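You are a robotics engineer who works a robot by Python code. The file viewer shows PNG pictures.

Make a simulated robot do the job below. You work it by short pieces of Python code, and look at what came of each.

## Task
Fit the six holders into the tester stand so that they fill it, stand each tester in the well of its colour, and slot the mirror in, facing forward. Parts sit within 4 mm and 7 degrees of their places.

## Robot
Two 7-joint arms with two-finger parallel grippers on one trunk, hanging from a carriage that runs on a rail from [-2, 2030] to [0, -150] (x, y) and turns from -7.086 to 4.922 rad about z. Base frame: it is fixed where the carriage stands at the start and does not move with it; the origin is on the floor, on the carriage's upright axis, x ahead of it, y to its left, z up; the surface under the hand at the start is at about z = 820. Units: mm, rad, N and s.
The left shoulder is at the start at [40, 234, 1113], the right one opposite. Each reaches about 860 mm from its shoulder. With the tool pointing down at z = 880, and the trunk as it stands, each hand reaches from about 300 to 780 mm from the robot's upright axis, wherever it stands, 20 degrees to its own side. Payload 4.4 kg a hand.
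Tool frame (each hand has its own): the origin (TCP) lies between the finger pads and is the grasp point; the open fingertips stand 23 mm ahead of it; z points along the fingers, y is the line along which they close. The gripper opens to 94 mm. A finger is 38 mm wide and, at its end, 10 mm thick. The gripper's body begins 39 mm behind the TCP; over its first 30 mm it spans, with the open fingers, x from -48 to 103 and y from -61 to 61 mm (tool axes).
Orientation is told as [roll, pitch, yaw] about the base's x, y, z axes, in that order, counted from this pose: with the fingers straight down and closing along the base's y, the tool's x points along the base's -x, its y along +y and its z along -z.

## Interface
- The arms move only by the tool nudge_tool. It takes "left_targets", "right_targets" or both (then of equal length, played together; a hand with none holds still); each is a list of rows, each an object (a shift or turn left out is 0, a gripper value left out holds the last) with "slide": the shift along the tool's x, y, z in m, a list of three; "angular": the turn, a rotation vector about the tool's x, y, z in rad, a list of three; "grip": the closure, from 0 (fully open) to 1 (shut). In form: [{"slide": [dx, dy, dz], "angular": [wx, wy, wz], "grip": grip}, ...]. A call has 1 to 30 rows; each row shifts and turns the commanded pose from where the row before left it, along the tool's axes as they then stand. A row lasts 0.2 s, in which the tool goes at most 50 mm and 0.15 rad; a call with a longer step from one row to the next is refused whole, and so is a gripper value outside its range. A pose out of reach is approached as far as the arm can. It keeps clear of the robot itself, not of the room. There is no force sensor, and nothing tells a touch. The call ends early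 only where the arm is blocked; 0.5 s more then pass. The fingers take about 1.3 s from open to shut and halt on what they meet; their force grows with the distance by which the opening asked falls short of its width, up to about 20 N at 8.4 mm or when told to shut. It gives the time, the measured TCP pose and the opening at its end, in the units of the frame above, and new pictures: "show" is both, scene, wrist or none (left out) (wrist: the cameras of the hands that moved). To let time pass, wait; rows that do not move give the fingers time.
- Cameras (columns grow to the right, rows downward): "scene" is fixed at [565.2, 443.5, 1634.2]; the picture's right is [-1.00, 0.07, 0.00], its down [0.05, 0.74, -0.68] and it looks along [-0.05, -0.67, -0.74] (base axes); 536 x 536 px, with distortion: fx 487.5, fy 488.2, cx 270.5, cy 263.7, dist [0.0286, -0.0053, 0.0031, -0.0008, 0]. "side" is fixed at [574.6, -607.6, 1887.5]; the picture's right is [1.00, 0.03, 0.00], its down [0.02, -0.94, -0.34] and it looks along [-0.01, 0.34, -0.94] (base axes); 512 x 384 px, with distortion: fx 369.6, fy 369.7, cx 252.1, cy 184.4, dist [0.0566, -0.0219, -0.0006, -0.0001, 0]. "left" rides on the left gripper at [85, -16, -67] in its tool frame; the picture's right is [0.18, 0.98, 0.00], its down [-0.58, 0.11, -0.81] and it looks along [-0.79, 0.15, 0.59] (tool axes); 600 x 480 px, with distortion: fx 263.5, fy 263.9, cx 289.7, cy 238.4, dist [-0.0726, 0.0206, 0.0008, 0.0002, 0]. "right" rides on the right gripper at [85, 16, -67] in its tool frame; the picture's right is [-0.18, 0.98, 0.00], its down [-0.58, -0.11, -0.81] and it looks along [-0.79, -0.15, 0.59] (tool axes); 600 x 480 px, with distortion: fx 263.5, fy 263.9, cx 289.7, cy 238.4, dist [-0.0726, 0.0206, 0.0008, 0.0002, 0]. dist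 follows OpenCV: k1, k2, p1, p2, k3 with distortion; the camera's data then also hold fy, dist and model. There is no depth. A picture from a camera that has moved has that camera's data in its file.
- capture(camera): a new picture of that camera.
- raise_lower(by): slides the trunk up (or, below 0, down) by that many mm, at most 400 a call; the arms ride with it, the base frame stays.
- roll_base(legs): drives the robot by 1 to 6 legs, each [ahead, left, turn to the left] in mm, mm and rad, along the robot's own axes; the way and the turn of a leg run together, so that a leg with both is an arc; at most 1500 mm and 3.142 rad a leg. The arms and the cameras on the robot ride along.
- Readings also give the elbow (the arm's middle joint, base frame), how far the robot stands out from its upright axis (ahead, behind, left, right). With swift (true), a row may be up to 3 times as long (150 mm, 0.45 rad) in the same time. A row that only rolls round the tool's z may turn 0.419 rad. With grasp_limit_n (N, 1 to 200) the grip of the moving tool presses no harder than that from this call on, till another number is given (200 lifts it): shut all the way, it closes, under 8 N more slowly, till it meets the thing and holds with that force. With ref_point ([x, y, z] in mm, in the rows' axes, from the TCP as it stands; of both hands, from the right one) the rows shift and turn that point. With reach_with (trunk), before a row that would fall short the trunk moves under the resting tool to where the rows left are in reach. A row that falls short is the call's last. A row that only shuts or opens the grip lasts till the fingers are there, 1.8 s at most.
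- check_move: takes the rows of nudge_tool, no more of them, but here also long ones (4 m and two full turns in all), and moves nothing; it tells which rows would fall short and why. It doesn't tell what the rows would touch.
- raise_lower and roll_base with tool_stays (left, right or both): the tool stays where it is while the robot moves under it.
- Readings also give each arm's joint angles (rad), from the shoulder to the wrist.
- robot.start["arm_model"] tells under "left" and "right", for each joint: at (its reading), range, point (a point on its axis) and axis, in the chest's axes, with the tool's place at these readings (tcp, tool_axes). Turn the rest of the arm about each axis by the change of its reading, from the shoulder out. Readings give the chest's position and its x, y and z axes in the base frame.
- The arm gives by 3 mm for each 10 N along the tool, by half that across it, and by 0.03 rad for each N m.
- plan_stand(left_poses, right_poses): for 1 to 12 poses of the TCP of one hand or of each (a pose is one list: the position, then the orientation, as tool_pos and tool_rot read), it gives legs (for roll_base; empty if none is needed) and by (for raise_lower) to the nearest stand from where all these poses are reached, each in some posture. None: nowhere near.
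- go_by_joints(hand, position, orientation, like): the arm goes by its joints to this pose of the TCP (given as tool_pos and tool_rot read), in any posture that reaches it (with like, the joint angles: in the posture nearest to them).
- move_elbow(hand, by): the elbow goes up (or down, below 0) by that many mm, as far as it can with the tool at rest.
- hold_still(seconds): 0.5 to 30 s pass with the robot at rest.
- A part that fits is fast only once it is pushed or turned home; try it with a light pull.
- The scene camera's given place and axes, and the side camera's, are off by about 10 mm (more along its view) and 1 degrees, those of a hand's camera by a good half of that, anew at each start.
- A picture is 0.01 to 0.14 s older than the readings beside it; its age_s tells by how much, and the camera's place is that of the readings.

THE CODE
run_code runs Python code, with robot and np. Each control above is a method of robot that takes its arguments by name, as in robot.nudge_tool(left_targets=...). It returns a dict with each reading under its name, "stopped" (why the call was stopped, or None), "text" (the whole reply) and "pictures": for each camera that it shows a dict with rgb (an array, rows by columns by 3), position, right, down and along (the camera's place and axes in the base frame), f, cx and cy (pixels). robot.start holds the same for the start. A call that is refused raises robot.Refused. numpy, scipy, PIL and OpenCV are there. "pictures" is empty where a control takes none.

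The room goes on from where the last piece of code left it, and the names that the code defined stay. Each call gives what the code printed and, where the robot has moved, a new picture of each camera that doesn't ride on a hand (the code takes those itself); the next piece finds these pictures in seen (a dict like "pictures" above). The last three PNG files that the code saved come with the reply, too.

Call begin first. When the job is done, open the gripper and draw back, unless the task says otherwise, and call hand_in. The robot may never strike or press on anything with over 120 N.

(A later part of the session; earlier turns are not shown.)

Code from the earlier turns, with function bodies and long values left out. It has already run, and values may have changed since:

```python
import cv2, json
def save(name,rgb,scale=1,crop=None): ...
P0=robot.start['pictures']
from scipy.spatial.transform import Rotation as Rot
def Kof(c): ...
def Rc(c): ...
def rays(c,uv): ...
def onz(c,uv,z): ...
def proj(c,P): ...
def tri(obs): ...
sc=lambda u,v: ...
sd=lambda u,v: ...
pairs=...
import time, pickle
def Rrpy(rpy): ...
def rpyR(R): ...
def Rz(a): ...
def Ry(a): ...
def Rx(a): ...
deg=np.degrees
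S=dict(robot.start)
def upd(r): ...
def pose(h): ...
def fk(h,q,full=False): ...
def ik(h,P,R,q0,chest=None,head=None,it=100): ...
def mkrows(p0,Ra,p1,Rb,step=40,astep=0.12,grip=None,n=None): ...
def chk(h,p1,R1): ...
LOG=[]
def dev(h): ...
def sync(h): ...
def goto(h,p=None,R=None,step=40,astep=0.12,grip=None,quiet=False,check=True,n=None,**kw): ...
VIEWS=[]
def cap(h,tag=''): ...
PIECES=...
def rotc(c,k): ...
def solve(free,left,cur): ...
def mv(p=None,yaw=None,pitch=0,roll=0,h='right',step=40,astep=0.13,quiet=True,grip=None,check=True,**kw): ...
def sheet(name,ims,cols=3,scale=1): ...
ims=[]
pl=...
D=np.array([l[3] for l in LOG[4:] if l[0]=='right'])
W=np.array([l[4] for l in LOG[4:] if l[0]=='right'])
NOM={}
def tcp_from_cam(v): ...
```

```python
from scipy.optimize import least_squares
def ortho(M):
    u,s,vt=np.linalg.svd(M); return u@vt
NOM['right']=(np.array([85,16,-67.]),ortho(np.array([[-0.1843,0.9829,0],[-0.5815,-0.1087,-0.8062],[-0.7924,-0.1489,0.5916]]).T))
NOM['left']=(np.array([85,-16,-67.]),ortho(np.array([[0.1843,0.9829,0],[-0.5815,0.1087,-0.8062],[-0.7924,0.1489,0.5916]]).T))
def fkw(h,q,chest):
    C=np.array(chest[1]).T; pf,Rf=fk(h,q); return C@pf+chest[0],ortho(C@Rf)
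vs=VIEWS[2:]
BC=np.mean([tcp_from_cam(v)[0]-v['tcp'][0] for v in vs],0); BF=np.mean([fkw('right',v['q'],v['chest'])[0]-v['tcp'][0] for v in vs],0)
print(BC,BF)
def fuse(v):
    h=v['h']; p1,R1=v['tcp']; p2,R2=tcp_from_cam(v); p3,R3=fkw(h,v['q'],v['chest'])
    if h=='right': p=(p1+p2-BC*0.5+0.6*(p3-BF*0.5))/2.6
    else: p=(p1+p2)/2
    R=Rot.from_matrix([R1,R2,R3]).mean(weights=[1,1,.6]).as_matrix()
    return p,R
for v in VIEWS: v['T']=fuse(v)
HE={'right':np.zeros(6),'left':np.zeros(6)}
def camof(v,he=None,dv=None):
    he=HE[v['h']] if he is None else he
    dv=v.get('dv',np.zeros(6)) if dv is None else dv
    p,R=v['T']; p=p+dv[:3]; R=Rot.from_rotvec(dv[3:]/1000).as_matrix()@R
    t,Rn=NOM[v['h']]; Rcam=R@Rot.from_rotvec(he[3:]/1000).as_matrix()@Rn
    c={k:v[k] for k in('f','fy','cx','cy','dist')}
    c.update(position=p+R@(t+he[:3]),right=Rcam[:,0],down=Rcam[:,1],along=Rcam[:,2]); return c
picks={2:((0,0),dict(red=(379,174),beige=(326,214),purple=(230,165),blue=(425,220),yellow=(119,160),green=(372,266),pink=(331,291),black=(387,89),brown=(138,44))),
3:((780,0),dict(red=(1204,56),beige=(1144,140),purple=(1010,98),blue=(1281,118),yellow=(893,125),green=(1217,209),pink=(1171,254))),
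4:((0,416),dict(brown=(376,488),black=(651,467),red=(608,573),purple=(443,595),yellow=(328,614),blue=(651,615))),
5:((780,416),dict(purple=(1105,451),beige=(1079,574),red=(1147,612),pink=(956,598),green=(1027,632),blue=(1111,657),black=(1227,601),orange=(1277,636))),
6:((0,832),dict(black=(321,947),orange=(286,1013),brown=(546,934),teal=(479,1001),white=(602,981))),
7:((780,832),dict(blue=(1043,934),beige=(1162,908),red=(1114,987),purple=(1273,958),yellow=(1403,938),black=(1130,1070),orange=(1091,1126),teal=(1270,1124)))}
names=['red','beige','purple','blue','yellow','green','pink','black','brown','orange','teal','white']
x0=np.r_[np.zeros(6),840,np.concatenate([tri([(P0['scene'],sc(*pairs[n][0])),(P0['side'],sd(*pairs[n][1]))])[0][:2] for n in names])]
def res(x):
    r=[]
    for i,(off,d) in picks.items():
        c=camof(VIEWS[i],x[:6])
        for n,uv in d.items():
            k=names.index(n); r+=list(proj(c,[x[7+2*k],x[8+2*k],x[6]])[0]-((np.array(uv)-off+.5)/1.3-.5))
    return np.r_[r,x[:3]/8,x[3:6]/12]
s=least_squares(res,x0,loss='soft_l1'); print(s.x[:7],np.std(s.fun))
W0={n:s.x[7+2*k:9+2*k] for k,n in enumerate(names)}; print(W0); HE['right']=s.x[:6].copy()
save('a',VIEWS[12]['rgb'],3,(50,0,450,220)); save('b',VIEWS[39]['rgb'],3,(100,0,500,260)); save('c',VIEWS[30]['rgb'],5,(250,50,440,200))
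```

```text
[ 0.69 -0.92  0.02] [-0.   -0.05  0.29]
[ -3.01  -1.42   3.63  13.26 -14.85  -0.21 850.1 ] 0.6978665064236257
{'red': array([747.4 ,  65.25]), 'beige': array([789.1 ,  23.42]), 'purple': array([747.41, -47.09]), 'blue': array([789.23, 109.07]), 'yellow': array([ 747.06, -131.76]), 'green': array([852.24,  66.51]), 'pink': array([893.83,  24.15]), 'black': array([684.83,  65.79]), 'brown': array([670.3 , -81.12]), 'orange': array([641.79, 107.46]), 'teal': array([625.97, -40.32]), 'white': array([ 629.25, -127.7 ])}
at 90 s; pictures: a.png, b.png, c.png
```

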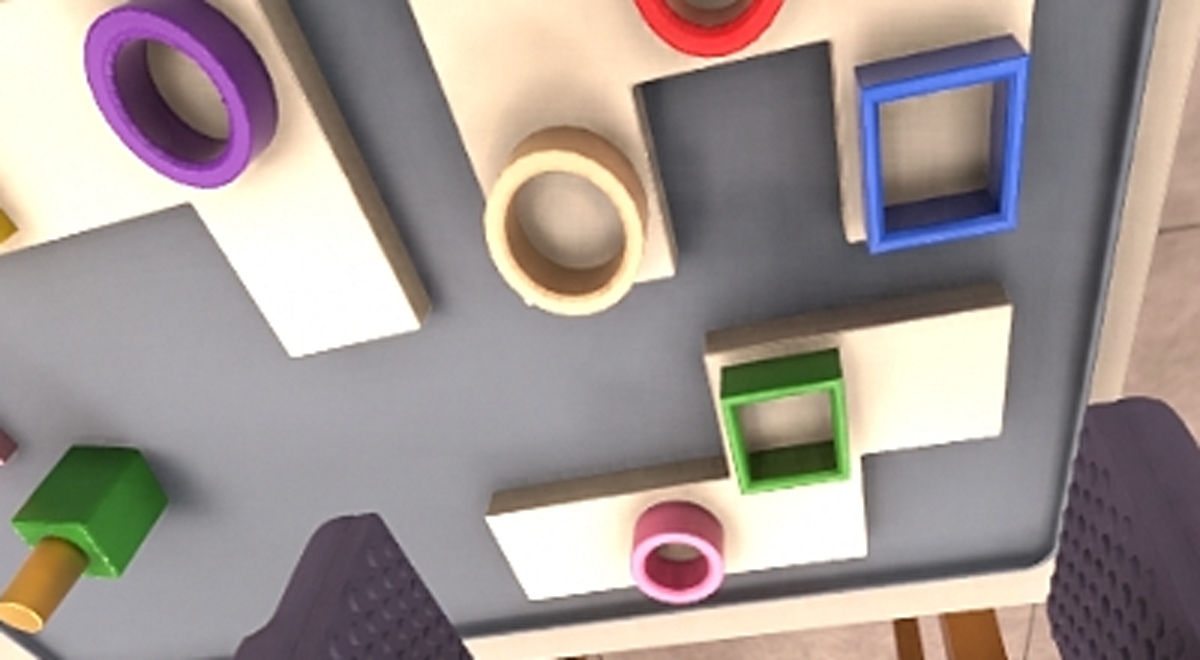

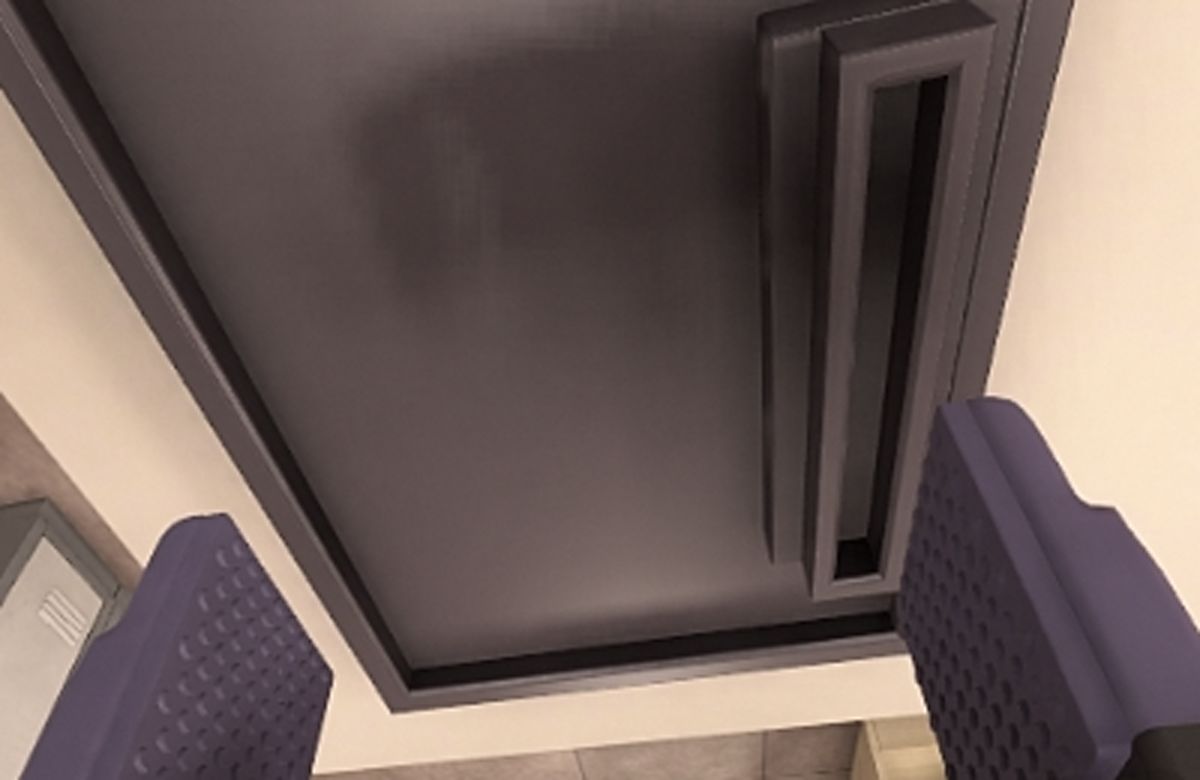

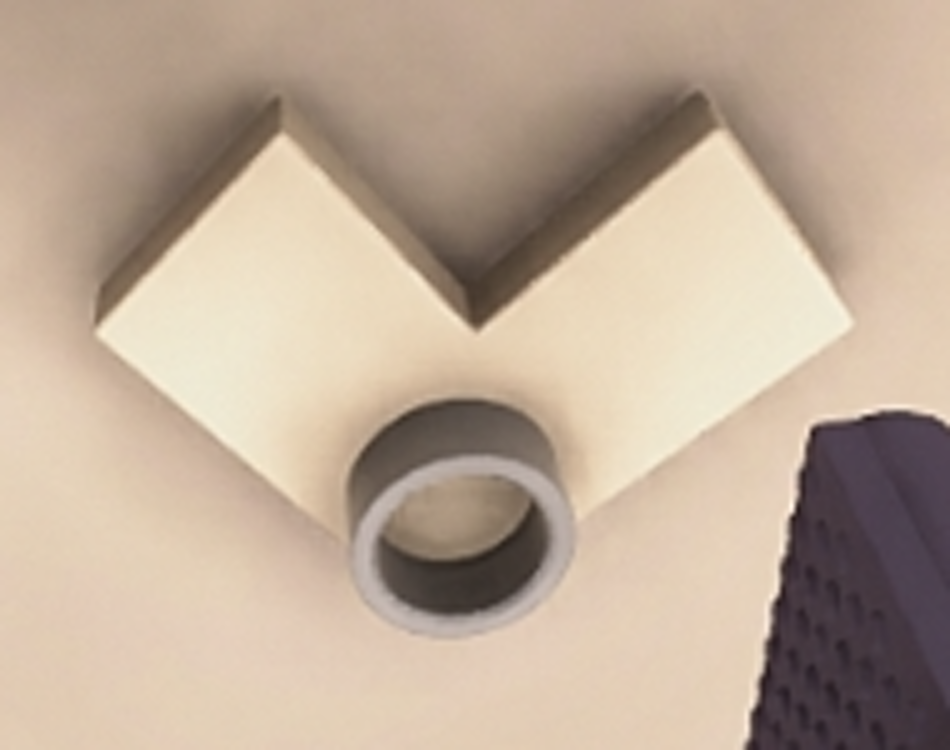

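```python
from scipy.ndimage import map_coordinates, gaussian_filter
# gripper mask (open fingers), right camera
def gmask(poly):
    m=np.zeros((480,600),np.uint8); cv2.fillPoly(m,[np.array(poly,np.int32)],1); return cv2.dilate(m,np.ones((7,7),np.uint8))>0
GM={'right':gmask([(0,479),(60,380),(78,305),(92,275),(100,275),(128,212),(138,206),(158,175),(175,170),(212,225),(194,298),(421,281),(398,195),(411,133),(436,131),(462,168),(473,169),(515,238),(530,240),(548,276),(512,305),(545,380),(599,479)])}
class G:
    def __init__(s): s.X=[];s.T=[];s.r=[];s.w=[];s.sol=[]
    def seg(s,A,B,n,w=1,r=0,m=0.12):
        A=np.array(A,float);B=np.array(B,float); t=np.linspace(m,1-m,n)[:,None] if n>1 else np.array([[.5]])
        s.X.append(A+(B-A)*t); s.T.append(np.tile((B-A)/np.linalg.norm(B-A),(n,1))); s.r.append(np.full(n,float(r))); s.w.append(np.full(n,float(w)))
    def poly(s,pts,z,n,w=1):
        for i in range(len(pts)):
            ni=n[i] if hasattr(n,'__len__') else n
            s.seg([*pts[i],z],[*pts[(i+1)%len(pts)],z],ni,w,m=min(.15,0.8/ni))
    def circ(s,c,r,z,n=24,w=1):
        a=np.arange(n)*2*np.pi/n
        s.X.append(np.c_[c[0]+r*np.cos(a),c[1]+r*np.sin(a),np.full(n,z)]); s.T.append(np.c_[-np.sin(a),np.cos(a),0*a]); s.r.append(np.zeros(n)); s.w.append(np.full(n,float(w)))
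    def sil(s,c,r,z0,z1,n=6,w=1):
        for sg in(1,-1): s.seg([*c,z0],[*c,z1],n,w,r=sg*r)
    def done(s,p,R):
        s.X=np.vstack(s.X)@R.T+p; s.T=np.vstack(s.T)@R.T; s.r=np.concatenate(s.r); s.w=np.concatenate(s.w); s.p=np.array(p,float); s.R=R; return s
def rect(c,a,b): return [(c[0]-a,c[1]-b),(c[0]+a,c[1]-b),(c[0]+a,c[1]+b),(c[0]-a,c[1]+b)]
def outline(cells):
    E={}
    for x,y in cells:
        for a,b,nb in(((x,y),(x+1,y),(x,y-1)),((x+1,y),(x+1,y+1),(x+1,y)),((x+1,y+1),(x,y+1),(x,y+1)),((x,y+1),(x,y),(x-1,y))):
            if nb not in cells: E[a]=b
    st=min(E); L=[st]
    while E[L[-1]]!=st: L.append(E[L[-1]])
    L=np.array(L,float)-.5; out=[];ins=[]
    for i in range(len(L)):
        d0=L[i]-L[i-1]; d1=L[(i+1)%len(L)]-L[i]
        if abs(d0@d1)<.5: out.append(L[i]); ins.append(np.array([-d0[1],d0[0]])+np.array([-d1[1],d1[0]]))
    return np.array(out),np.array(ins)
OUT={n:outline(set(PIECES[n])) for n in PIECES}
SQ=('blue','green','white','yellow'); JAR=('beige','black','teal','gray'); LIP=('red','pink','purple','orange','brown')
def opose(P,n):
    return np.array([P[n+'.x'],P[n+'.y'],P[P.get(n+'.zref',n+'.z')]+P.get(n+'.dz',0)]),Rot.from_euler('xyz',[P.get(n+'.rx',0),P.get(n+'.ry',0),P[n+'.a']],degrees=True).as_matrix()
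def holder(P,n):
    g=G(); pt=P['pitch']; o,ins=OUT[n]; pts=o*pt+ins*P['inset']; th=P['th']; hc=th+P['hc']
    ns=[int(round(np.linalg.norm(o[i]-o[(i+1)%len(o)])))*6 for i in range(len(o))]
    g.poly(pts,th,ns); g.poly(pts,0,ns,0.4)
    hw=pt/2-P['inset']
    for c,col in PIECES[n].items():
        cc=np.array(c)*pt
        g.sol.append(('b',cc,(hw,hw),0,th,None))
        for d in((1,0),(0,1)):
            if (c[0]+d[0],c[1]+d[1]) in PIECES[n]: g.sol.append(('b',cc+np.array(d)*pt/2,(hw,hw),0,th,None))
        if col:
            ro,ri=P[col+'.ro'],P[col+'.ri']
            if col in SQ:
                g.poly(rect(cc,ro,ro),hc,5); g.poly(rect(cc,ro,ro),th,5); g.poly(rect(cc,ri,ri),hc,4,.7); g.poly(rect(cc,ri,ri),th,4,.7); g.sol.append(('b',cc,(ro,ro),th,hc,(ri,ri)))
            else:
                g.circ(cc,ro,hc); g.circ(cc,ro,th); g.circ(cc,ri,hc,20,.7); g.circ(cc,ri,th,20,.7); g.sol.append(('c',cc,ro,th,hc,ri))
    return g.done(*opose(P,n))
def stand(P,n):
    g=G(); a,b,w,h,f=P['S.ia'],P['S.ib'],P['S.w'],P['S.h'],P['S.f']
    ns=[14,24,14,24]
    g.poly(rect((0,0),a+w,b+w),h,ns); g.poly(rect((0,0),a+w,b+w),0,ns,.5); g.poly(rect((0,0),a,b),h,ns); g.poly(rect((0,0),a,b),f,ns,.7)
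    g.sol.append(('b',np.zeros(2),(a+w,b+w),0,h,(a,b)))
    c=np.array([P['M.cx'],P['M.cy']]); ns=[3,12,3,12]
    g.poly(rect(c,P['M.oa'],P['M.ob']),P['M.h'],ns); g.poly(rect(c,P['M.ia'],P['M.ib']),P['M.h'],ns);  g.poly(rect(c,P['M.oa'],P['M.ob']),P['M.bh'],ns,.5)
    g.poly(rect(c,P['M.ba'],P['M.bb']),P['M.bh'],ns,.7); g.poly(rect(c,P['M.ba'],P['M.bb']),f,ns,.5)
    g.sol.append(('b',c,(P['M.oa'],P['M.ob']),P['M.bh'],P['M.h'],(P['M.ia'],P['M.ib']))); g.sol.append(('b',c,(P['M.ba'],P['M.bb']),f,P['M.bh'],None))
    return g.done(*opose(P,n))
def tester(P,n):
    g=G(); col=n[1:]; r=P[n+'.r']; h=P[n+'.h']; c=np.zeros(2)
    if col in SQ:
        hb=P[n+'.hb']; rc=P[n+'.rc']
        g.poly(rect(c,r,r),0,4,.7); g.poly(rect(c,r,r),hb,4,.7)
        for q in rect(c,r,r): g.seg([*q,0],[*q,hb],5,.7)
        g.circ(c,rc,h,12); g.sil(c,rc,hb+3,h,5)
        g.sol+=[('b',c,(r,r),0,hb,None),('c',c,rc,hb,h,None)]
    else:
        g.circ(c,r,0,20,.7); g.circ(c,r,h,20,.7); g.sil(c,r,0,h,10); g.sol.append(('c',c,r,0,h,None))
    return g.done(*opose(P,n))
def mirror(P,n):
    g=G(); a,b,t=P['m.L']/2,P['m.W']/2,P['m.T']; ns=[14,8,14,8]
    g.poly(rect((0,0),a,b),t,ns); g.poly(rect((0,0),a,b),0,ns,.6); g.sol.append(('b',np.zeros(2),(a,b),0,t,None))
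    return g.done(*opose(P,n))
def geom(P,n): return (holder if n in PIECES else stand if n=='S' else mirror if n=='m' else tester)(P,n)
def occluded(X,cp,geos,eps=0.5):
    occ=np.zeros(len(X),bool); ts=np.linspace(0.02,0.98,14)[None,:,None]
    for g in geos:
        Xl=(X-g.p)@g.R; cl=(cp-g.p)@g.R; D=cl-Xl; D=D/np.linalg.norm(D,axis=1,keepdims=True)
        dz=np.where(np.abs(D[:,2])<1e-3,1e-3,D[:,2])
        for k,c,r,z0,z1,hole in g.sol:
            ta=(z0+.2-Xl[:,2])/dz; tb=(z1-.3-Xl[:,2])/dz
            t0=np.clip(np.minimum(ta,tb),0,400); t1=np.clip(np.maximum(ta,tb),0,400)
            rr=r if k=='c' else np.hypot(*r)
            tc=np.clip(((c-Xl[:,:2])*D[:,:2]).sum(1)/np.maximum(1e-6,(D[:,:2]**2).sum(1)),t0,t1)
            idx=np.where((t1>t0)&~occ&(np.linalg.norm(Xl[:,:2]+D[:,:2]*tc[:,None]-c,axis=1)<rr))[0]
            if not len(idx): continue
            Q=Xl[idx,None,:2]+D[idx,None,:2]*(t0[idx,None,None]+(t1-t0)[idx,None,None]*ts)-c
            if k=='c':
                d=np.linalg.norm(Q,axis=2); ins=d<r-eps
                if hole is not None: ins&=d>hole+eps
            else:
                ins=(np.abs(Q)<np.array(r)-eps).all(2)
                if hole is not None: ins&=(np.abs(Q)>np.array(hole)+eps).any(2)
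            occ[idx]=ins.any(1)
    return occ
def sildir(g,cp):
    d=np.zeros_like(g.X); i=g.r!=0
    if i.any():
        v=cp-g.X[i]; T=g.T[i]; v=v-(v*T).sum(1)[:,None]*T; L=np.linalg.norm(v,axis=1)[:,None]; u=v/L
        cs=np.clip(np.abs(g.r[i])[:,None]/L,0,1); d[i]=np.sign(g.r[i])[:,None]*cs*u+np.sqrt(1-cs**2)*np.cross(T,u)
    return d
def visible(v,c,X,geos):
    q=(X-c['position'])@Rc(c); ok=(q[:,2]>20)&(np.hypot(q[:,0],q[:,1])<1.75*q[:,2])
    uv=np.zeros((len(X),2)); uv[ok]=proj(c,X[ok]); ok&=(uv[:,0]>4)&(uv[:,0]<595)&(uv[:,1]>4)&(uv[:,1]<475)
    m=v.get('mask',GM.get(v['h']))
    ok[ok]=~m[uv[ok,1].round().astype(int),uv[ok,0].round().astype(int)]
    if ok.any(): ok[ok]=~occluded(X[ok],c['position'],geos)
    return ok,uv
def prep(v):
    if 'img' not in v: v['img']=gaussian_filter(v['rgb'].astype(np.float32),(0.5,0.5,0))
    return v['img']
def search(v,uv,nrm,w):
    img=prep(v); s=np.arange(-w-1,w+1.01,0.25); tg=np.c_[-nrm[:,1],nrm[:,0]]; prof=0
    for o in(-1,0,1):
        Q=uv[:,None]+nrm[:,None]*s[None,:,None]+o*tg[:,None]
        prof=prof+np.stack([map_coordinates(img[...,k],[Q[...,1],Q[...,0]],order=1,mode='nearest') for k in range(3)],-1)/3
    gr=np.linalg.norm(prof[:,4:]-prof[:,:-4],axis=2); s=s[2:-2]; gr=gaussian_filter(gr,(0,1.2))
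    pk=np.zeros_like(gr,bool); pk[:,1:-1]=(gr[:,1:-1]>=gr[:,:-2])&(gr[:,1:-1]>gr[:,2:])
    sco=np.where(pk,np.sqrt(gr)*np.exp(-0.5*(s/(0.7*w))**2),0); k=sco.argmax(1).clip(1,len(s)-2); i=np.arange(len(uv))
    a,b,c=gr[i,k-1],gr[i,k],gr[i,k+1]; off=s[k]+0.25*np.clip(0.5*(a-c)/np.minimum(a-2*b+c,-1e-6),-1,1)
    return off,np.where(sco[i,k]>0,b,0)
def fit(P,views,objs,free,occl=None,ws=(5,3,2,2),fit_he=None,fit_dv=True,prior={},verbose=True,dvs=(0.5,1.2),maxd=420):
    free=list(free); occl=occl or objs
    for w in ws:
        geos={n:geom(P,n) for n in set(objs)|set(occl)}
        dX={n:[] for n in objs}
        for j,k in enumerate(free):
            Q=dict(P); Q[k]+=1e-3
            for n in objs:
                pre=k.split('.')[0]
                if pre in geos and pre!=n: continue
                g2=geom(Q,n); a=(g2.X-geos[n].X)/1e-3; b=(g2.r-geos[n].r)/1e-3
                if np.abs(a).max()>1e-6 or np.abs(b).max()>1e-6: dX[n].append((j,a,b))
        nf=len(free); N=nf+6+6*len(views); A=np.zeros((N,N)); B=np.zeros(N); allr=[]
        for vi,v in enumerate(views):
            c=camof(v); cp=c['position']; pT,RT=v['T']; v['n']=0
            for n in objs:
                g=geos[n]
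                if np.linalg.norm(g.X-cp,axis=1).min()>maxd: continue
                sdv=sildir(g,cp); X=g.X+sdv*g.r[:,None]
                ok,uv=visible(v,c,X,[geos[o] for o in occl])
                if ok.sum()<4: continue
                X=X[ok];uv=uv[ok]; t=proj(c,X+g.T[ok]*.1)-uv; tl=np.linalg.norm(t,axis=1); t/=tl[:,None]; nrm=np.c_[-t[:,1],t[:,0]]
                off,stg=search(v,uv,nrm,w)
                JX=np.stack([((proj(c,X+e*.01)-uv)*nrm).sum(1)/.01 for e in np.eye(3)],1)
                wt=g.w[ok]*np.clip((stg-3)/15,0,1)/(1+(off/(0.3*w))**2)/0.7**2/4*(tl>0.02)
                cols=[j for j,_,_ in dX[n]]; J=[(JX*(a[ok]+sdv[ok]*b[ok,None])).sum(1) for _,a,b in dX[n]]
                if fit_he==v['h']:
                    cols+=list(range(nf,nf+6)); J+=list((-JX@RT).T)+list((-np.cross(X-cp,JX)@RT/1000).T)
                if fit_dv:
                    cols+=list(range(nf+6+6*vi,nf+12+6*vi)); J+=list(-JX.T)+list(-np.cross(X-pT,JX).T/1000)
                if not cols: continue
                J=np.array(J).T; A[np.ix_(cols,cols)]+=J.T@(J*wt[:,None]); B[cols]+=J.T@(wt*off); allr.append(off[stg>10]); v['n']+=ok.sum()
        for j,k in enumerate(free):
            if k in prior: A[j,j]+=1/prior[k][1]**2; B[j]+=(prior[k][0]-P[k])/prior[k][1]**2
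            A[j,j]+=1/25
        A[range(nf,nf+6),range(nf,nf+6)]+=1/100
        for vi,v in enumerate(views):
            ii=np.arange(nf+6+6*vi,nf+12+6*vi); pw=1/np.repeat(dvs,3)**2; A[ii,ii]+=pw
            if fit_dv: B[ii]-=pw*v.get('dv',np.zeros(6))
        x=np.linalg.solve(A,B)
        for j,k in enumerate(free): P[k]+=x[j]
        if fit_he: HE[fit_he]=HE[fit_he]+x[nf:nf+6]
        if fit_dv:
            for vi,v in enumerate(views): v['dv']=v.get('dv',np.zeros(6))+x[nf+6+6*vi:nf+12+6*vi]
    allr=np.concatenate(allr); sg=np.sqrt(np.diag(np.linalg.inv(A)))
    if verbose: print('n',len(allr),'median |r|',round(np.median(np.abs(allr)),3),'last step',round(np.abs(x[:nf+6]).max(),2))
    return dict(zip(free,sg)),sg[nf:nf+6]
def overlay(v,P,objs,scale=3,crop=(0,0,600,320),occl=None):
    c=camof(v); geos={n:geom(P,n) for n in set(objs)|set(occl or [])}
    im=cv2.resize(v['rgb'][crop[1]:crop[3],crop[0]:crop[2]],None,fx=scale,fy=scale,interpolation=cv2.INTER_CUBIC)
    for n in objs:
        g=geos[n]; X=g.X+sildir(g,c['position'])*g.r[:,None]; ok,uv=visible(v,c,X,list(geos.values()))
        for u in uv[ok]: cv2.circle(im,tuple(np.round(((u-crop[:2]+.5)*scale-.5)*8).astype(int)),10,(0,255,0),-1,cv2.LINE_AA,3)
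    return im
P=dict(pitch=42.5,inset=1.5,th=9.,hc=14.,ztray=826.,ztab=822.)
for col in SQ: P[col+'.ro']=17.; P[col+'.ri']=13.5
for col in JAR: P[col+'.ro']=18.; P[col+'.ri']=14.5
for col in LIP: P[col+'.ro']=15.5; P[col+'.ri']=11.5
for n in 'ABCDE':
    cs=[(np.array(c)*42.5,W0[col]) for c,col in PIECES[n].items() if col]
    d0=cs[1][0]-cs[0][0]; d1=cs[1][1]-cs[0][1]; a=np.arctan2(d1[1],d1[0])-np.arctan2(d0[1],d0[0]); a=(a+np.pi)%(2*np.pi)-np.pi
    o=np.mean([w-Rz(a)[:2,:2]@c for c,w in cs],0); P.update({n+'.x':o[0],n+'.y':o[1],n+'.a':deg(a),n+'.zref':'ztray'}); print(n,o,deg(a))
c=camof(VIEWS[30]); f5=lambda u,v:((u+.5)/5-.5+250,(v+.5)/5-.5+50)
print(onz(c,[f5(463,545)],845),onz(c,[f5(95,330),f5(283,132),f5(477,330),f5(722,130),f5(854,324)],831))
save('a',overlay(VIEWS[7],P,'ABCDE')); save('b',overlay(VIEWS[12],P,'ABCDE'))
```

```text
A [643.1   22.54] 0.9313317944919379
B [747.91  22.76] 1.3312803752754447
C [851.2  -18.22] -0.5264805566447446
D [ 629.28 -126.05] 2.146859608631393
E [ 747.06 -131.92] -0.23439934932597015
[[ 834.56 -408.2   845.  ]] [[ 768.45 -400.02  831.  ]
 [ 785.   -363.31  831.  ]
 [ 823.94 -380.24  831.  ]
 [ 841.49 -342.25  831.  ]
 [ 878.04 -358.79  831.  ]]
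at 90 s; pictures: a.png, b.png
```

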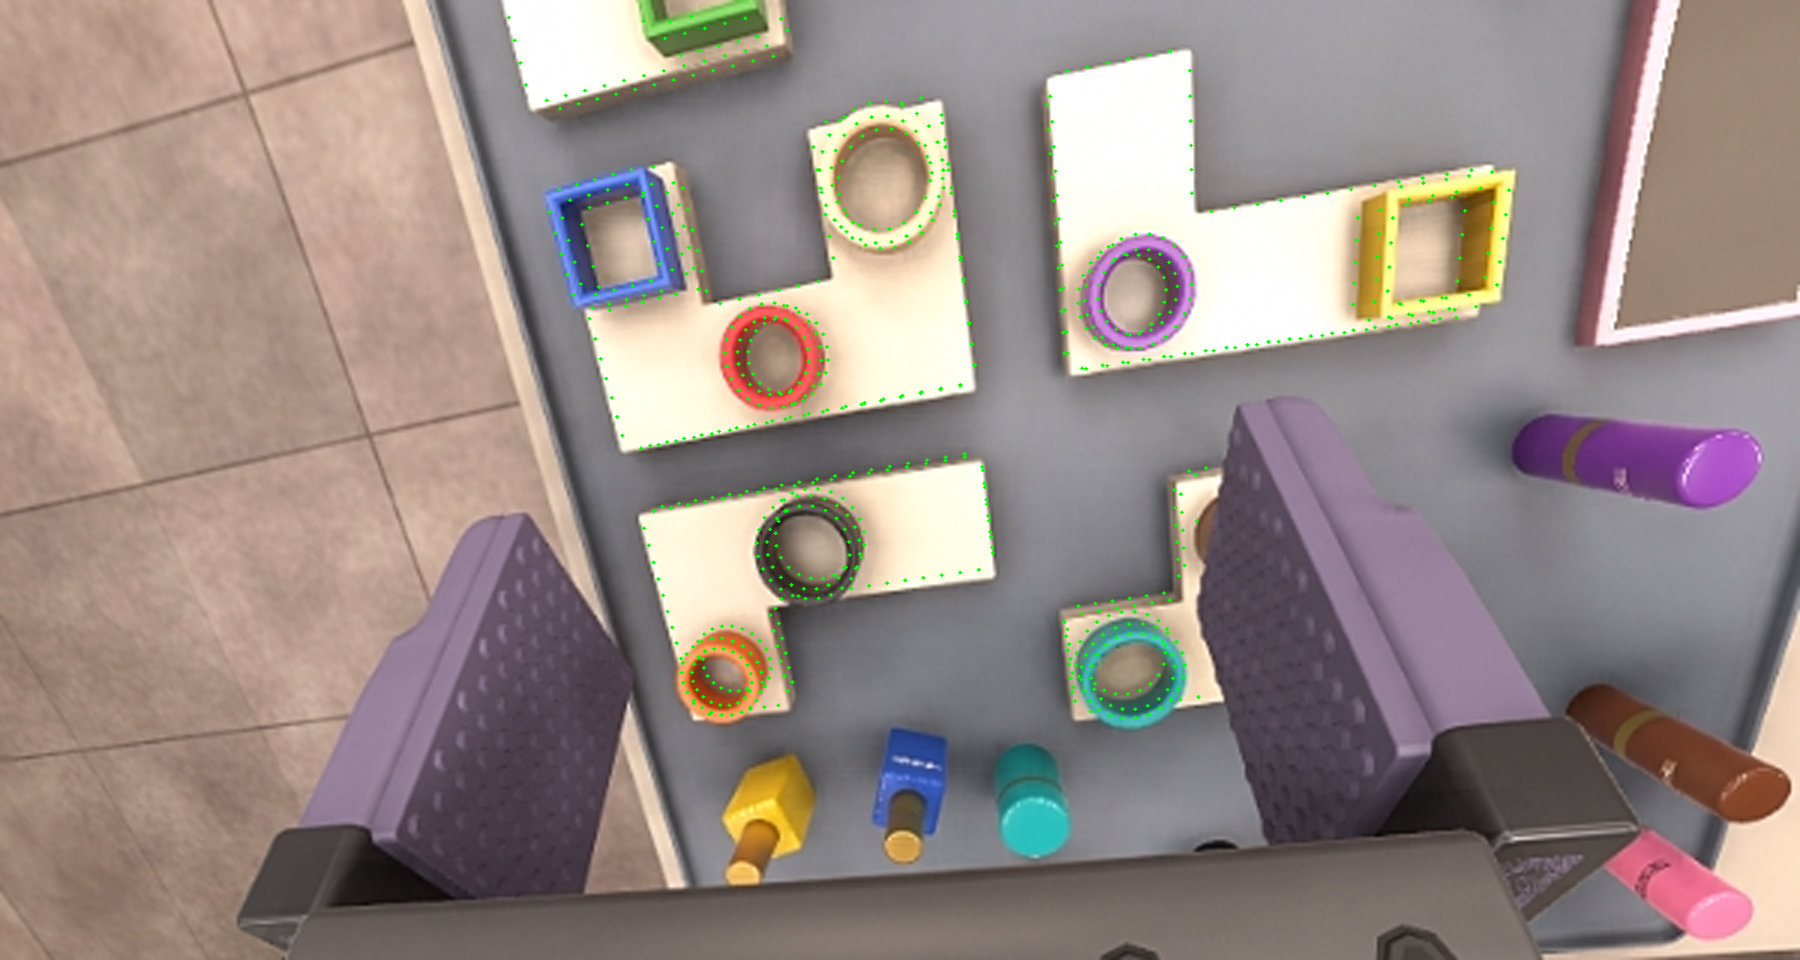

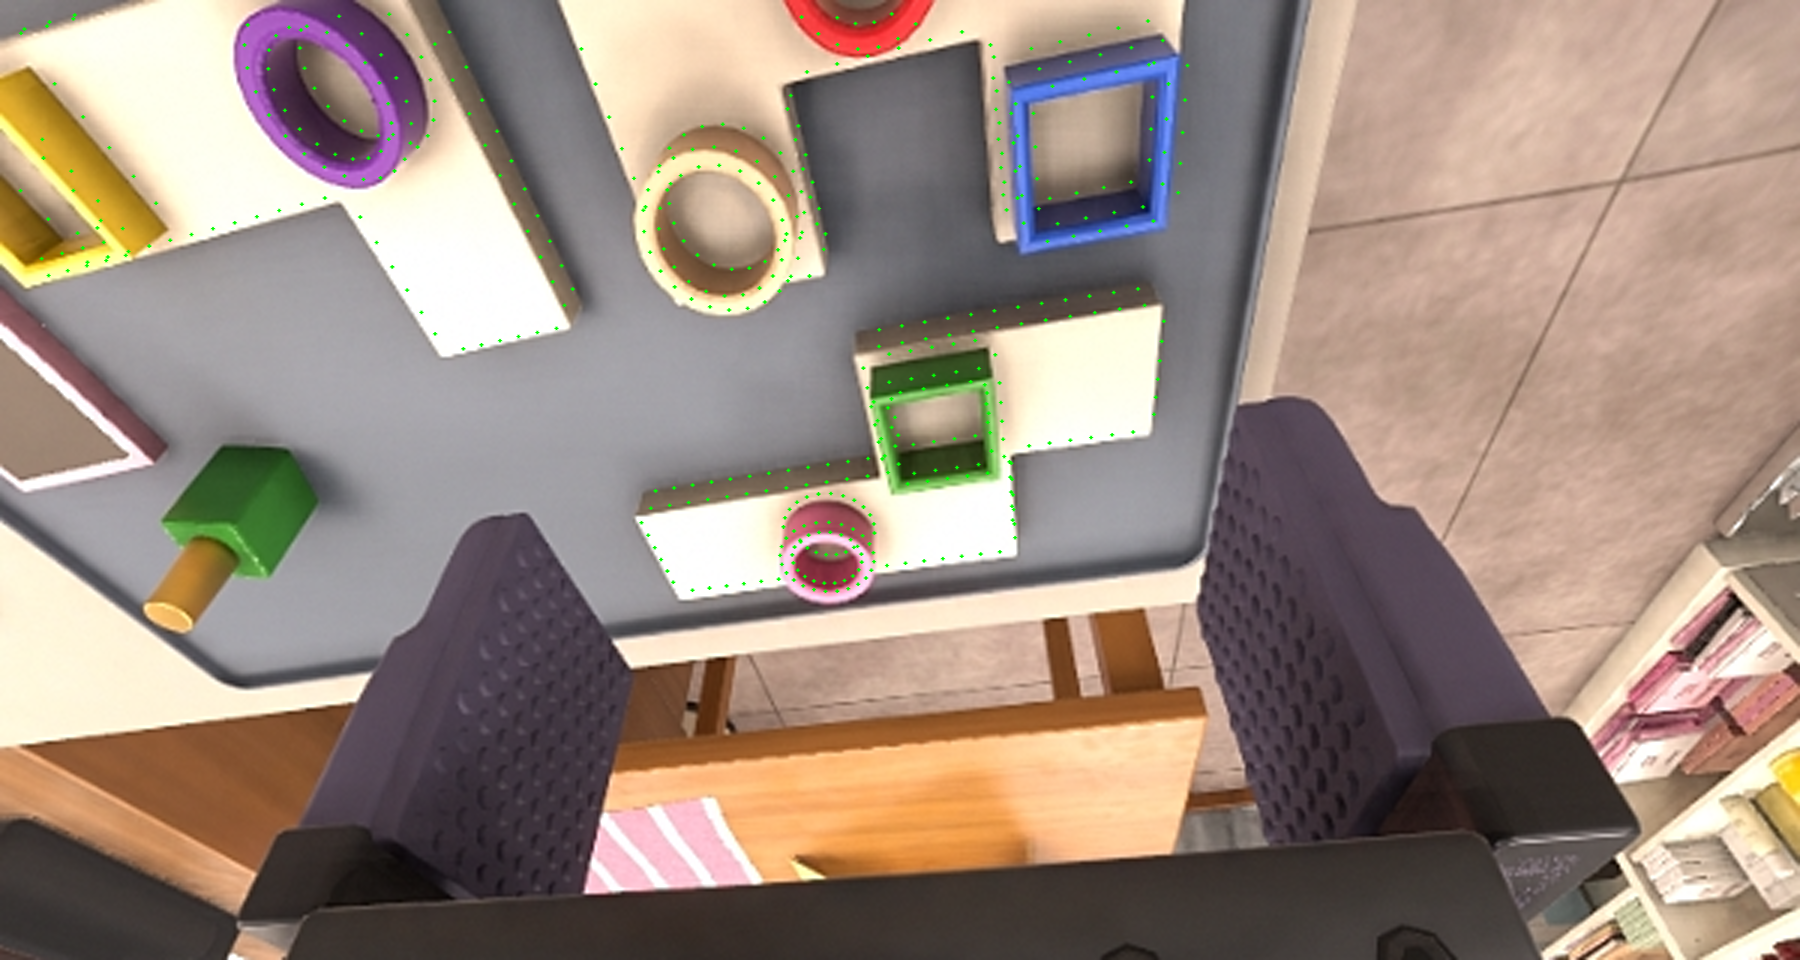

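```python
P.update({'F.x':834.3,'F.y':-408.,'F.a':66.,'F.zref':'ztab'})
t0=time.time()
fr=['pitch','inset','th','hc','ztray','ztab']+[n+k for n in 'ABCDEF' for k in('.x','.y','.a')]+[c+k for c in SQ+JAR+LIP for k in('.ro','.ri')]
sg,sh=fit(P,VIEWS[2:32],list('ABCDEF'),fr,ws=(5,4,3,3,2,2,1.5,1.5),fit_he='right')
print(time.time()-t0,'s'); print('HE',HE['right'],sh)
print({k:round(P[k],2) for k in fr})
print('dv std',np.std([v['dv'] for v in VIEWS[2:32]],0))
save('a',overlay(VIEWS[12],P,'ABCDE'))
f3=lambda u,v:((u+.5)/3-.5+100,(v+.5)/3-.5)
for nm,o in {'outer--':[(39,f3(394,712)),(35,(264,254)),(34,(171,72)),(36,(226,180))],'inner--':[(39,f3(411,689)),(35,(271,249)),(34,(183,77))],
 'outer++':[(32,(222,162)),(33,(260,240)),(41,(422,115))],'outer-+':[(32,(412,133)),(33,(393,227)),(35,(139,8))],
 'slot++':[(39,f3(996,22)),(40,(359,181))],'slot--':[(39,f3(811,598)),(40,(197,181))]}.items():
    p,e=tri([(camof(VIEWS[i]),np.array(uv)) for i,uv in o]); print(nm,p,np.array(e))
save('b',VIEWS[40]['rgb'],4,(150,90,420,230)); save('c',VIEWS[37]['rgb'],4,(120,0,440,120))
```

```text
n 16530 median |r| 0.222 last step 0.14
19.933794260025024 s
HE [-4.95 -1.39  1.96 12.13 -2.74  0.25] [0.17 0.17 0.72 0.49 0.57 0.78]
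{'pitch': np.float64(41.96), 'inset': np.float64(0.72), 'th': np.float64(12.72), 'hc': np.float64(15.98), 'ztray': np.float64(825.08), 'ztab': np.float64(820.91), 'A.x': np.float64(642.53), 'A.y': np.float64(23.23), 'A.a': np.float64(0.09), 'B.x': np.float64(747.42), 'B.y': np.float64(23.29), 'B.a': np.float64(0.05), 'C.x': np.float64(852.23), 'C.y': np.float64(-17.54), 'C.a': np.float64(0.02), 'D.x': np.float64(629.31), 'D.y': np.float64(-124.5), 'D.a': np.float64(2.18), 'E.x': np.float64(747.64), 'E.y': np.float64(-131.63), 'E.a': np.float64(0.1), 'F.x': np.float64(833.06), 'F.y': np.float64(-405.77), 'F.a': np.float64(65.83), 'blue.ro': np.float64(16.04), 'blue.ri': np.float64(13.05), 'green.ro': np.float64(16.09), 'green.ri': np.float64(13.71), 'white.ro': np.float64(16.49), 'white.ri': np.float64(12.79), 'yellow.ro': np.float64(16.29), 'yellow.ri': np.float64(12.91), 'beige.ro': np.float64(17.82), 'beige.ri': np.float64(13.8), 'black.ro': np.float64(17.79), 'black.ri': np.float64(14.12), 'teal.ro': np.float64(17.75), 'teal.ri': np.float64(13.95), 'gray.ro': np.float64(17.53), 'gray.ri': np.float64(13.95), 'red.ro': np.float64(15.34), 'red.ri': np.float64(11.0), 'pink.ro': np.float64(15.18), 'pink.ri': np.float64(10.71), 'purple.ro': np.float64(15.28), 'purple.ri': np.float64(11.07), 'orange.ro': np.float64(15.37), 'orange.ri': np.float64(10.85), 'brown.ro': np.float64(15.28), 'brown.ri': np.float64(11.33)}
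dv std [0.21 0.27 0.29 0.34 0.22 0.41]
outer-- [ 523.3  -656.95  842.66] [1.03 1.39 1.08 1.17]
inner-- [ 532.25 -652.57  836.03] [1.62 1.28 1.14]
outer++ [ 704.85 -343.13  844.49] [0.58 1.09 0.88]
outer-+ [ 517.96 -342.7   842.68] [1.23 1.11 3.74]
slot++ [ 689.33 -479.22  865.13] [1.26 0.75]
slot-- [ 667.24 -600.59  865.32] [0.14 0.15]
at 90 s; pictures: a.png, b.png, c.png
```

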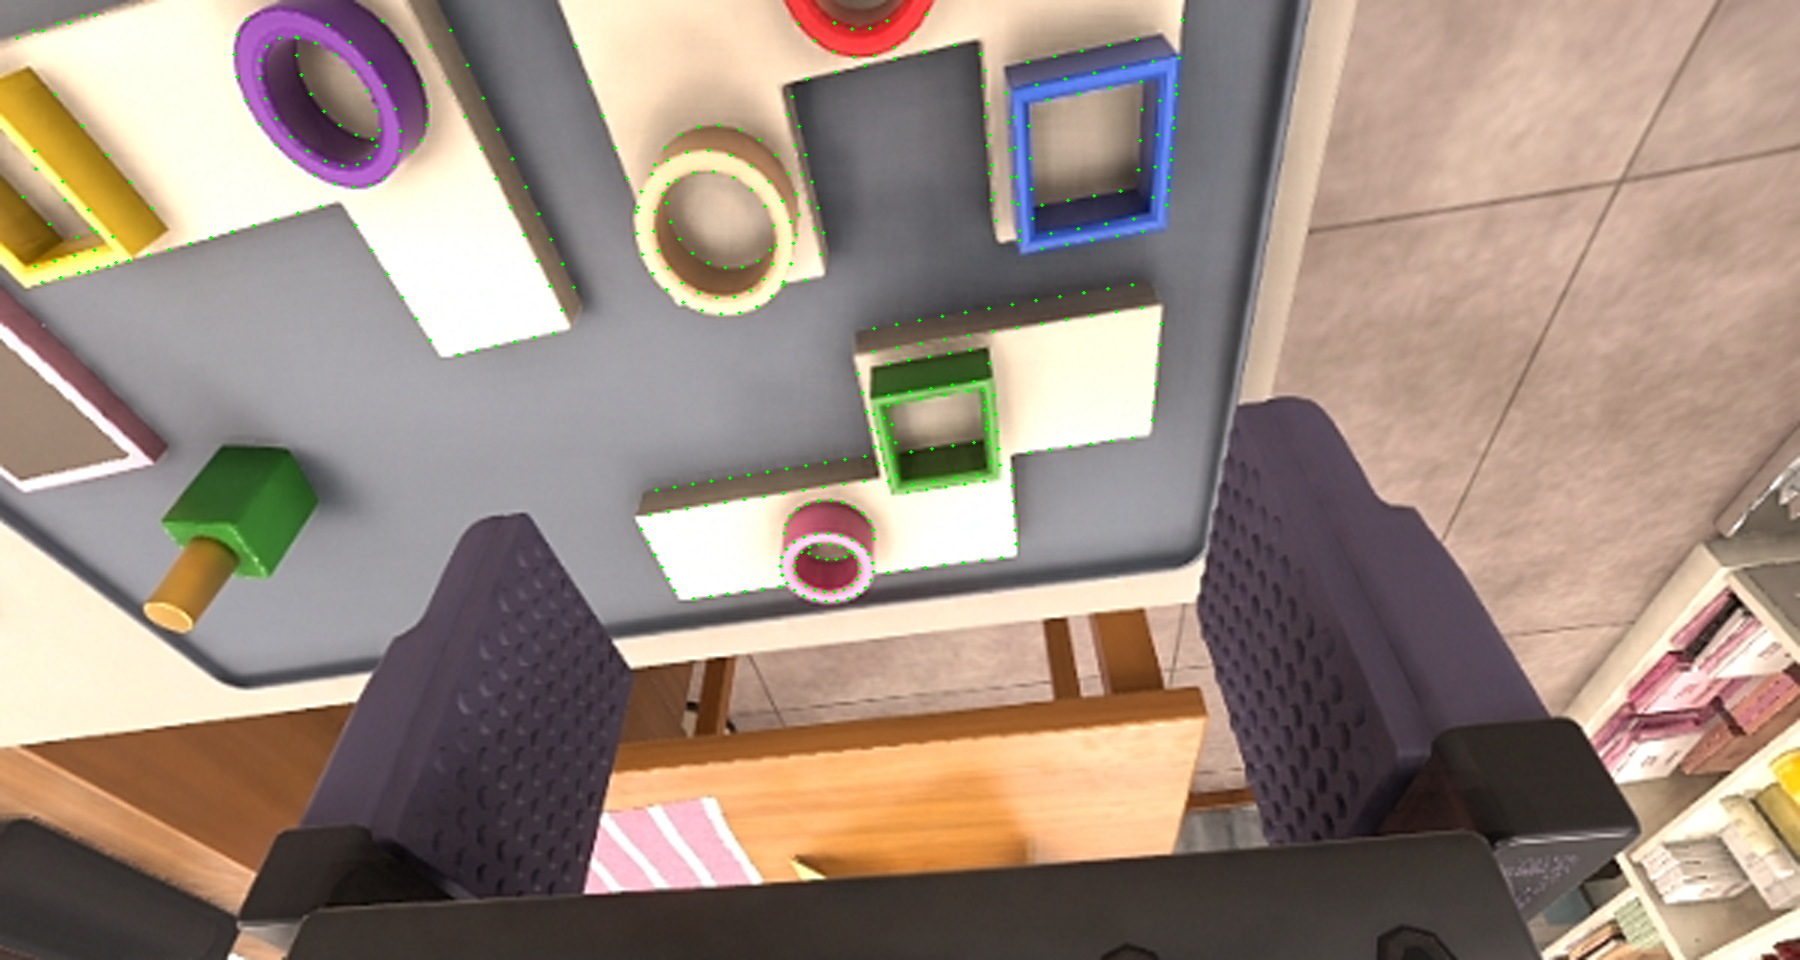

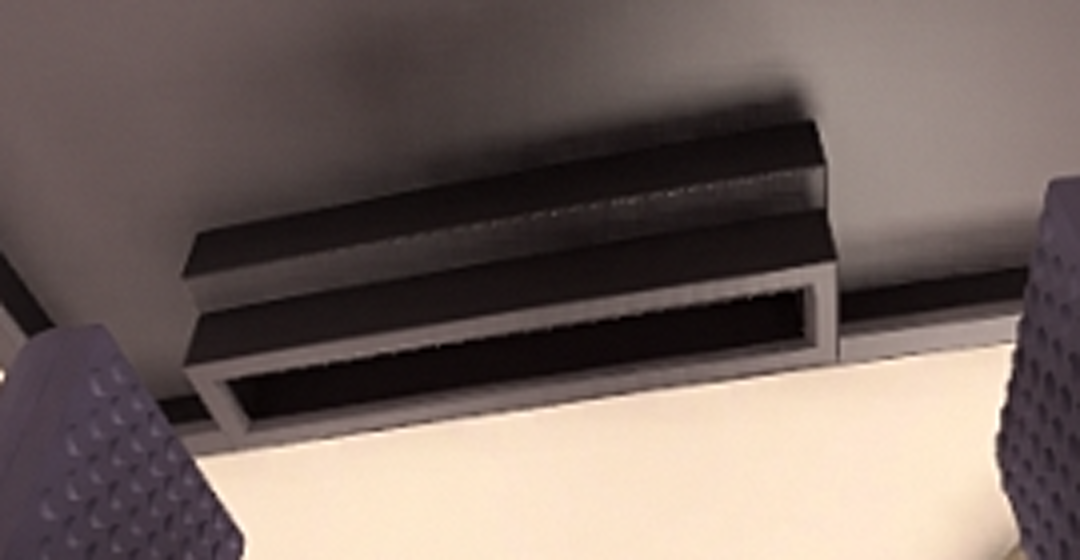

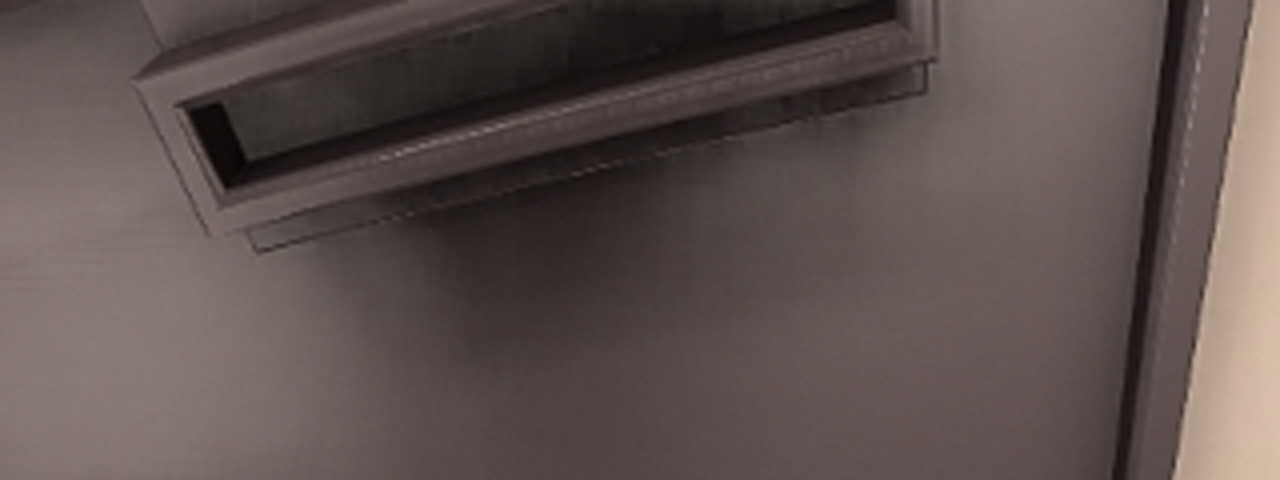

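```python
tp={23:((0,640),dict(purple=(404,683),teal=(226,835),white=(232,891),black=(300,871),red=(297,919),orange=(346,873),beige=(388,854))),
21:((600,320),dict(yellow=(685,452),blue=(745,429),teal=(820,414),white=(840,497),black=(926,460),red=(924,519),orange=(994,465),beige=(1045,431),pink=(1130,438),brown=(1170,365))),
20:((0,320),dict(yellow=(233,424),blue=(318,396),teal=(384,386),white=(385,479),gray=(294,483),black=(473,440),orange=(563,441))),
22:((1200,320),dict(pink=(1586,457),brown=(1589,394),beige=(1520,452),orange=(1468,483),red=(1421,530),black=(1416,476),teal=(1307,438),white=(1342,511))),
19:((1200,0),dict(gray=(1595,124),teal=(1490,39),blue=(1485,125),yellow=(1507,184),white=(1597,36))),
26:((0,0),dict(green=(178,152))),27:((600,0),dict(green=(960,214))),28:((1200,0),dict(purple=(1293,64)))}
TS=[]
for col in SQ+JAR+LIP:
    o=[(camof(VIEWS[i]),np.array(d[col])-off) for i,(off,d) in tp.items() if col in d]
    p,e=tri(o); print(col,p,np.array(e)); n='t'+col; TS.append(n)
    P.update({n+'.x':p[0],n+'.y':p[1],n+'.a':0.,n+'.zref':'ztray',n+'.h':p[2]-P['ztray'],n+'.r':11.5 if col in SQ else 12.5 if col in JAR else 9.7})
    if col in SQ: P.update({n+'.hb':36.,n+'.rc':6.})
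c=camof(VIEWS[28]); print(onz(c,[(191,39),(366,39),(357,121),(212,123)],833))
P.update({'S.x':613.,'S.y':-499.5,'S.a':0.7,'S.zref':'ztab','S.ia':85.,'S.ib':148.,'S.w':8.,'S.h':21.,'S.f':9.,'M.cx':64.,'M.cy':-42.,'M.oa':11.5,'M.ob':61.,'M.ia':5.,'M.ib':56.,'M.h':43.,'M.bh':23.,'M.ba':20.,'M.bb':62.})
save('a',np.vstack([overlay(VIEWS[i],P,['S'],2.5,(0,0,600,260)) for i in(39,34,35)]))
save('b',np.vstack([overlay(VIEWS[i],P,TS,3,(0,0,600,220)) for i in(21,19)]))
```

```text
blue [590.13  43.56 887.63] [1.22 2.18 0.89]
green [ 840.61 -161.96  890.61] [0.1  0.08]
white [518.3   -2.15 886.29] [2.27 1.18 2.58 1.73 5.3 ]
yellow [582.79 102.28 886.62] [2.24 2.47 0.4 ]
beige [ 534.64 -174.36  862.27] [1.08 2.08 1.77]
black [526.15 -78.33 863.05] [0.59 0.41 0.65 0.88]
teal [578.52  -2.54 861.29] [1.17 1.02 1.81 1.75 1.87]
gray [504.37  73.57 859.69] [0.17 0.19]
red [481.48 -70.31 889.1 ] [1.29 0.37 1.7 ]
pink [ 538.74 -221.27  890.11] [0.39 0.36]
purple [ 683.51 -185.02  888.4 ] [0.84 1.54]
orange [ 529.48 -128.86  887.86] [1.25 0.23 2.76 0.94]
brown [ 583.25 -219.12  890.8 ] [0.07 0.06]
[[ 715.69 -191.4   833.  ]
 [ 824.46 -193.09  833.  ]
 [ 828.61 -248.06  833.  ]
 [ 715.3  -248.49  833.  ]]
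at 90 s; pictures: a.png, b.png
```

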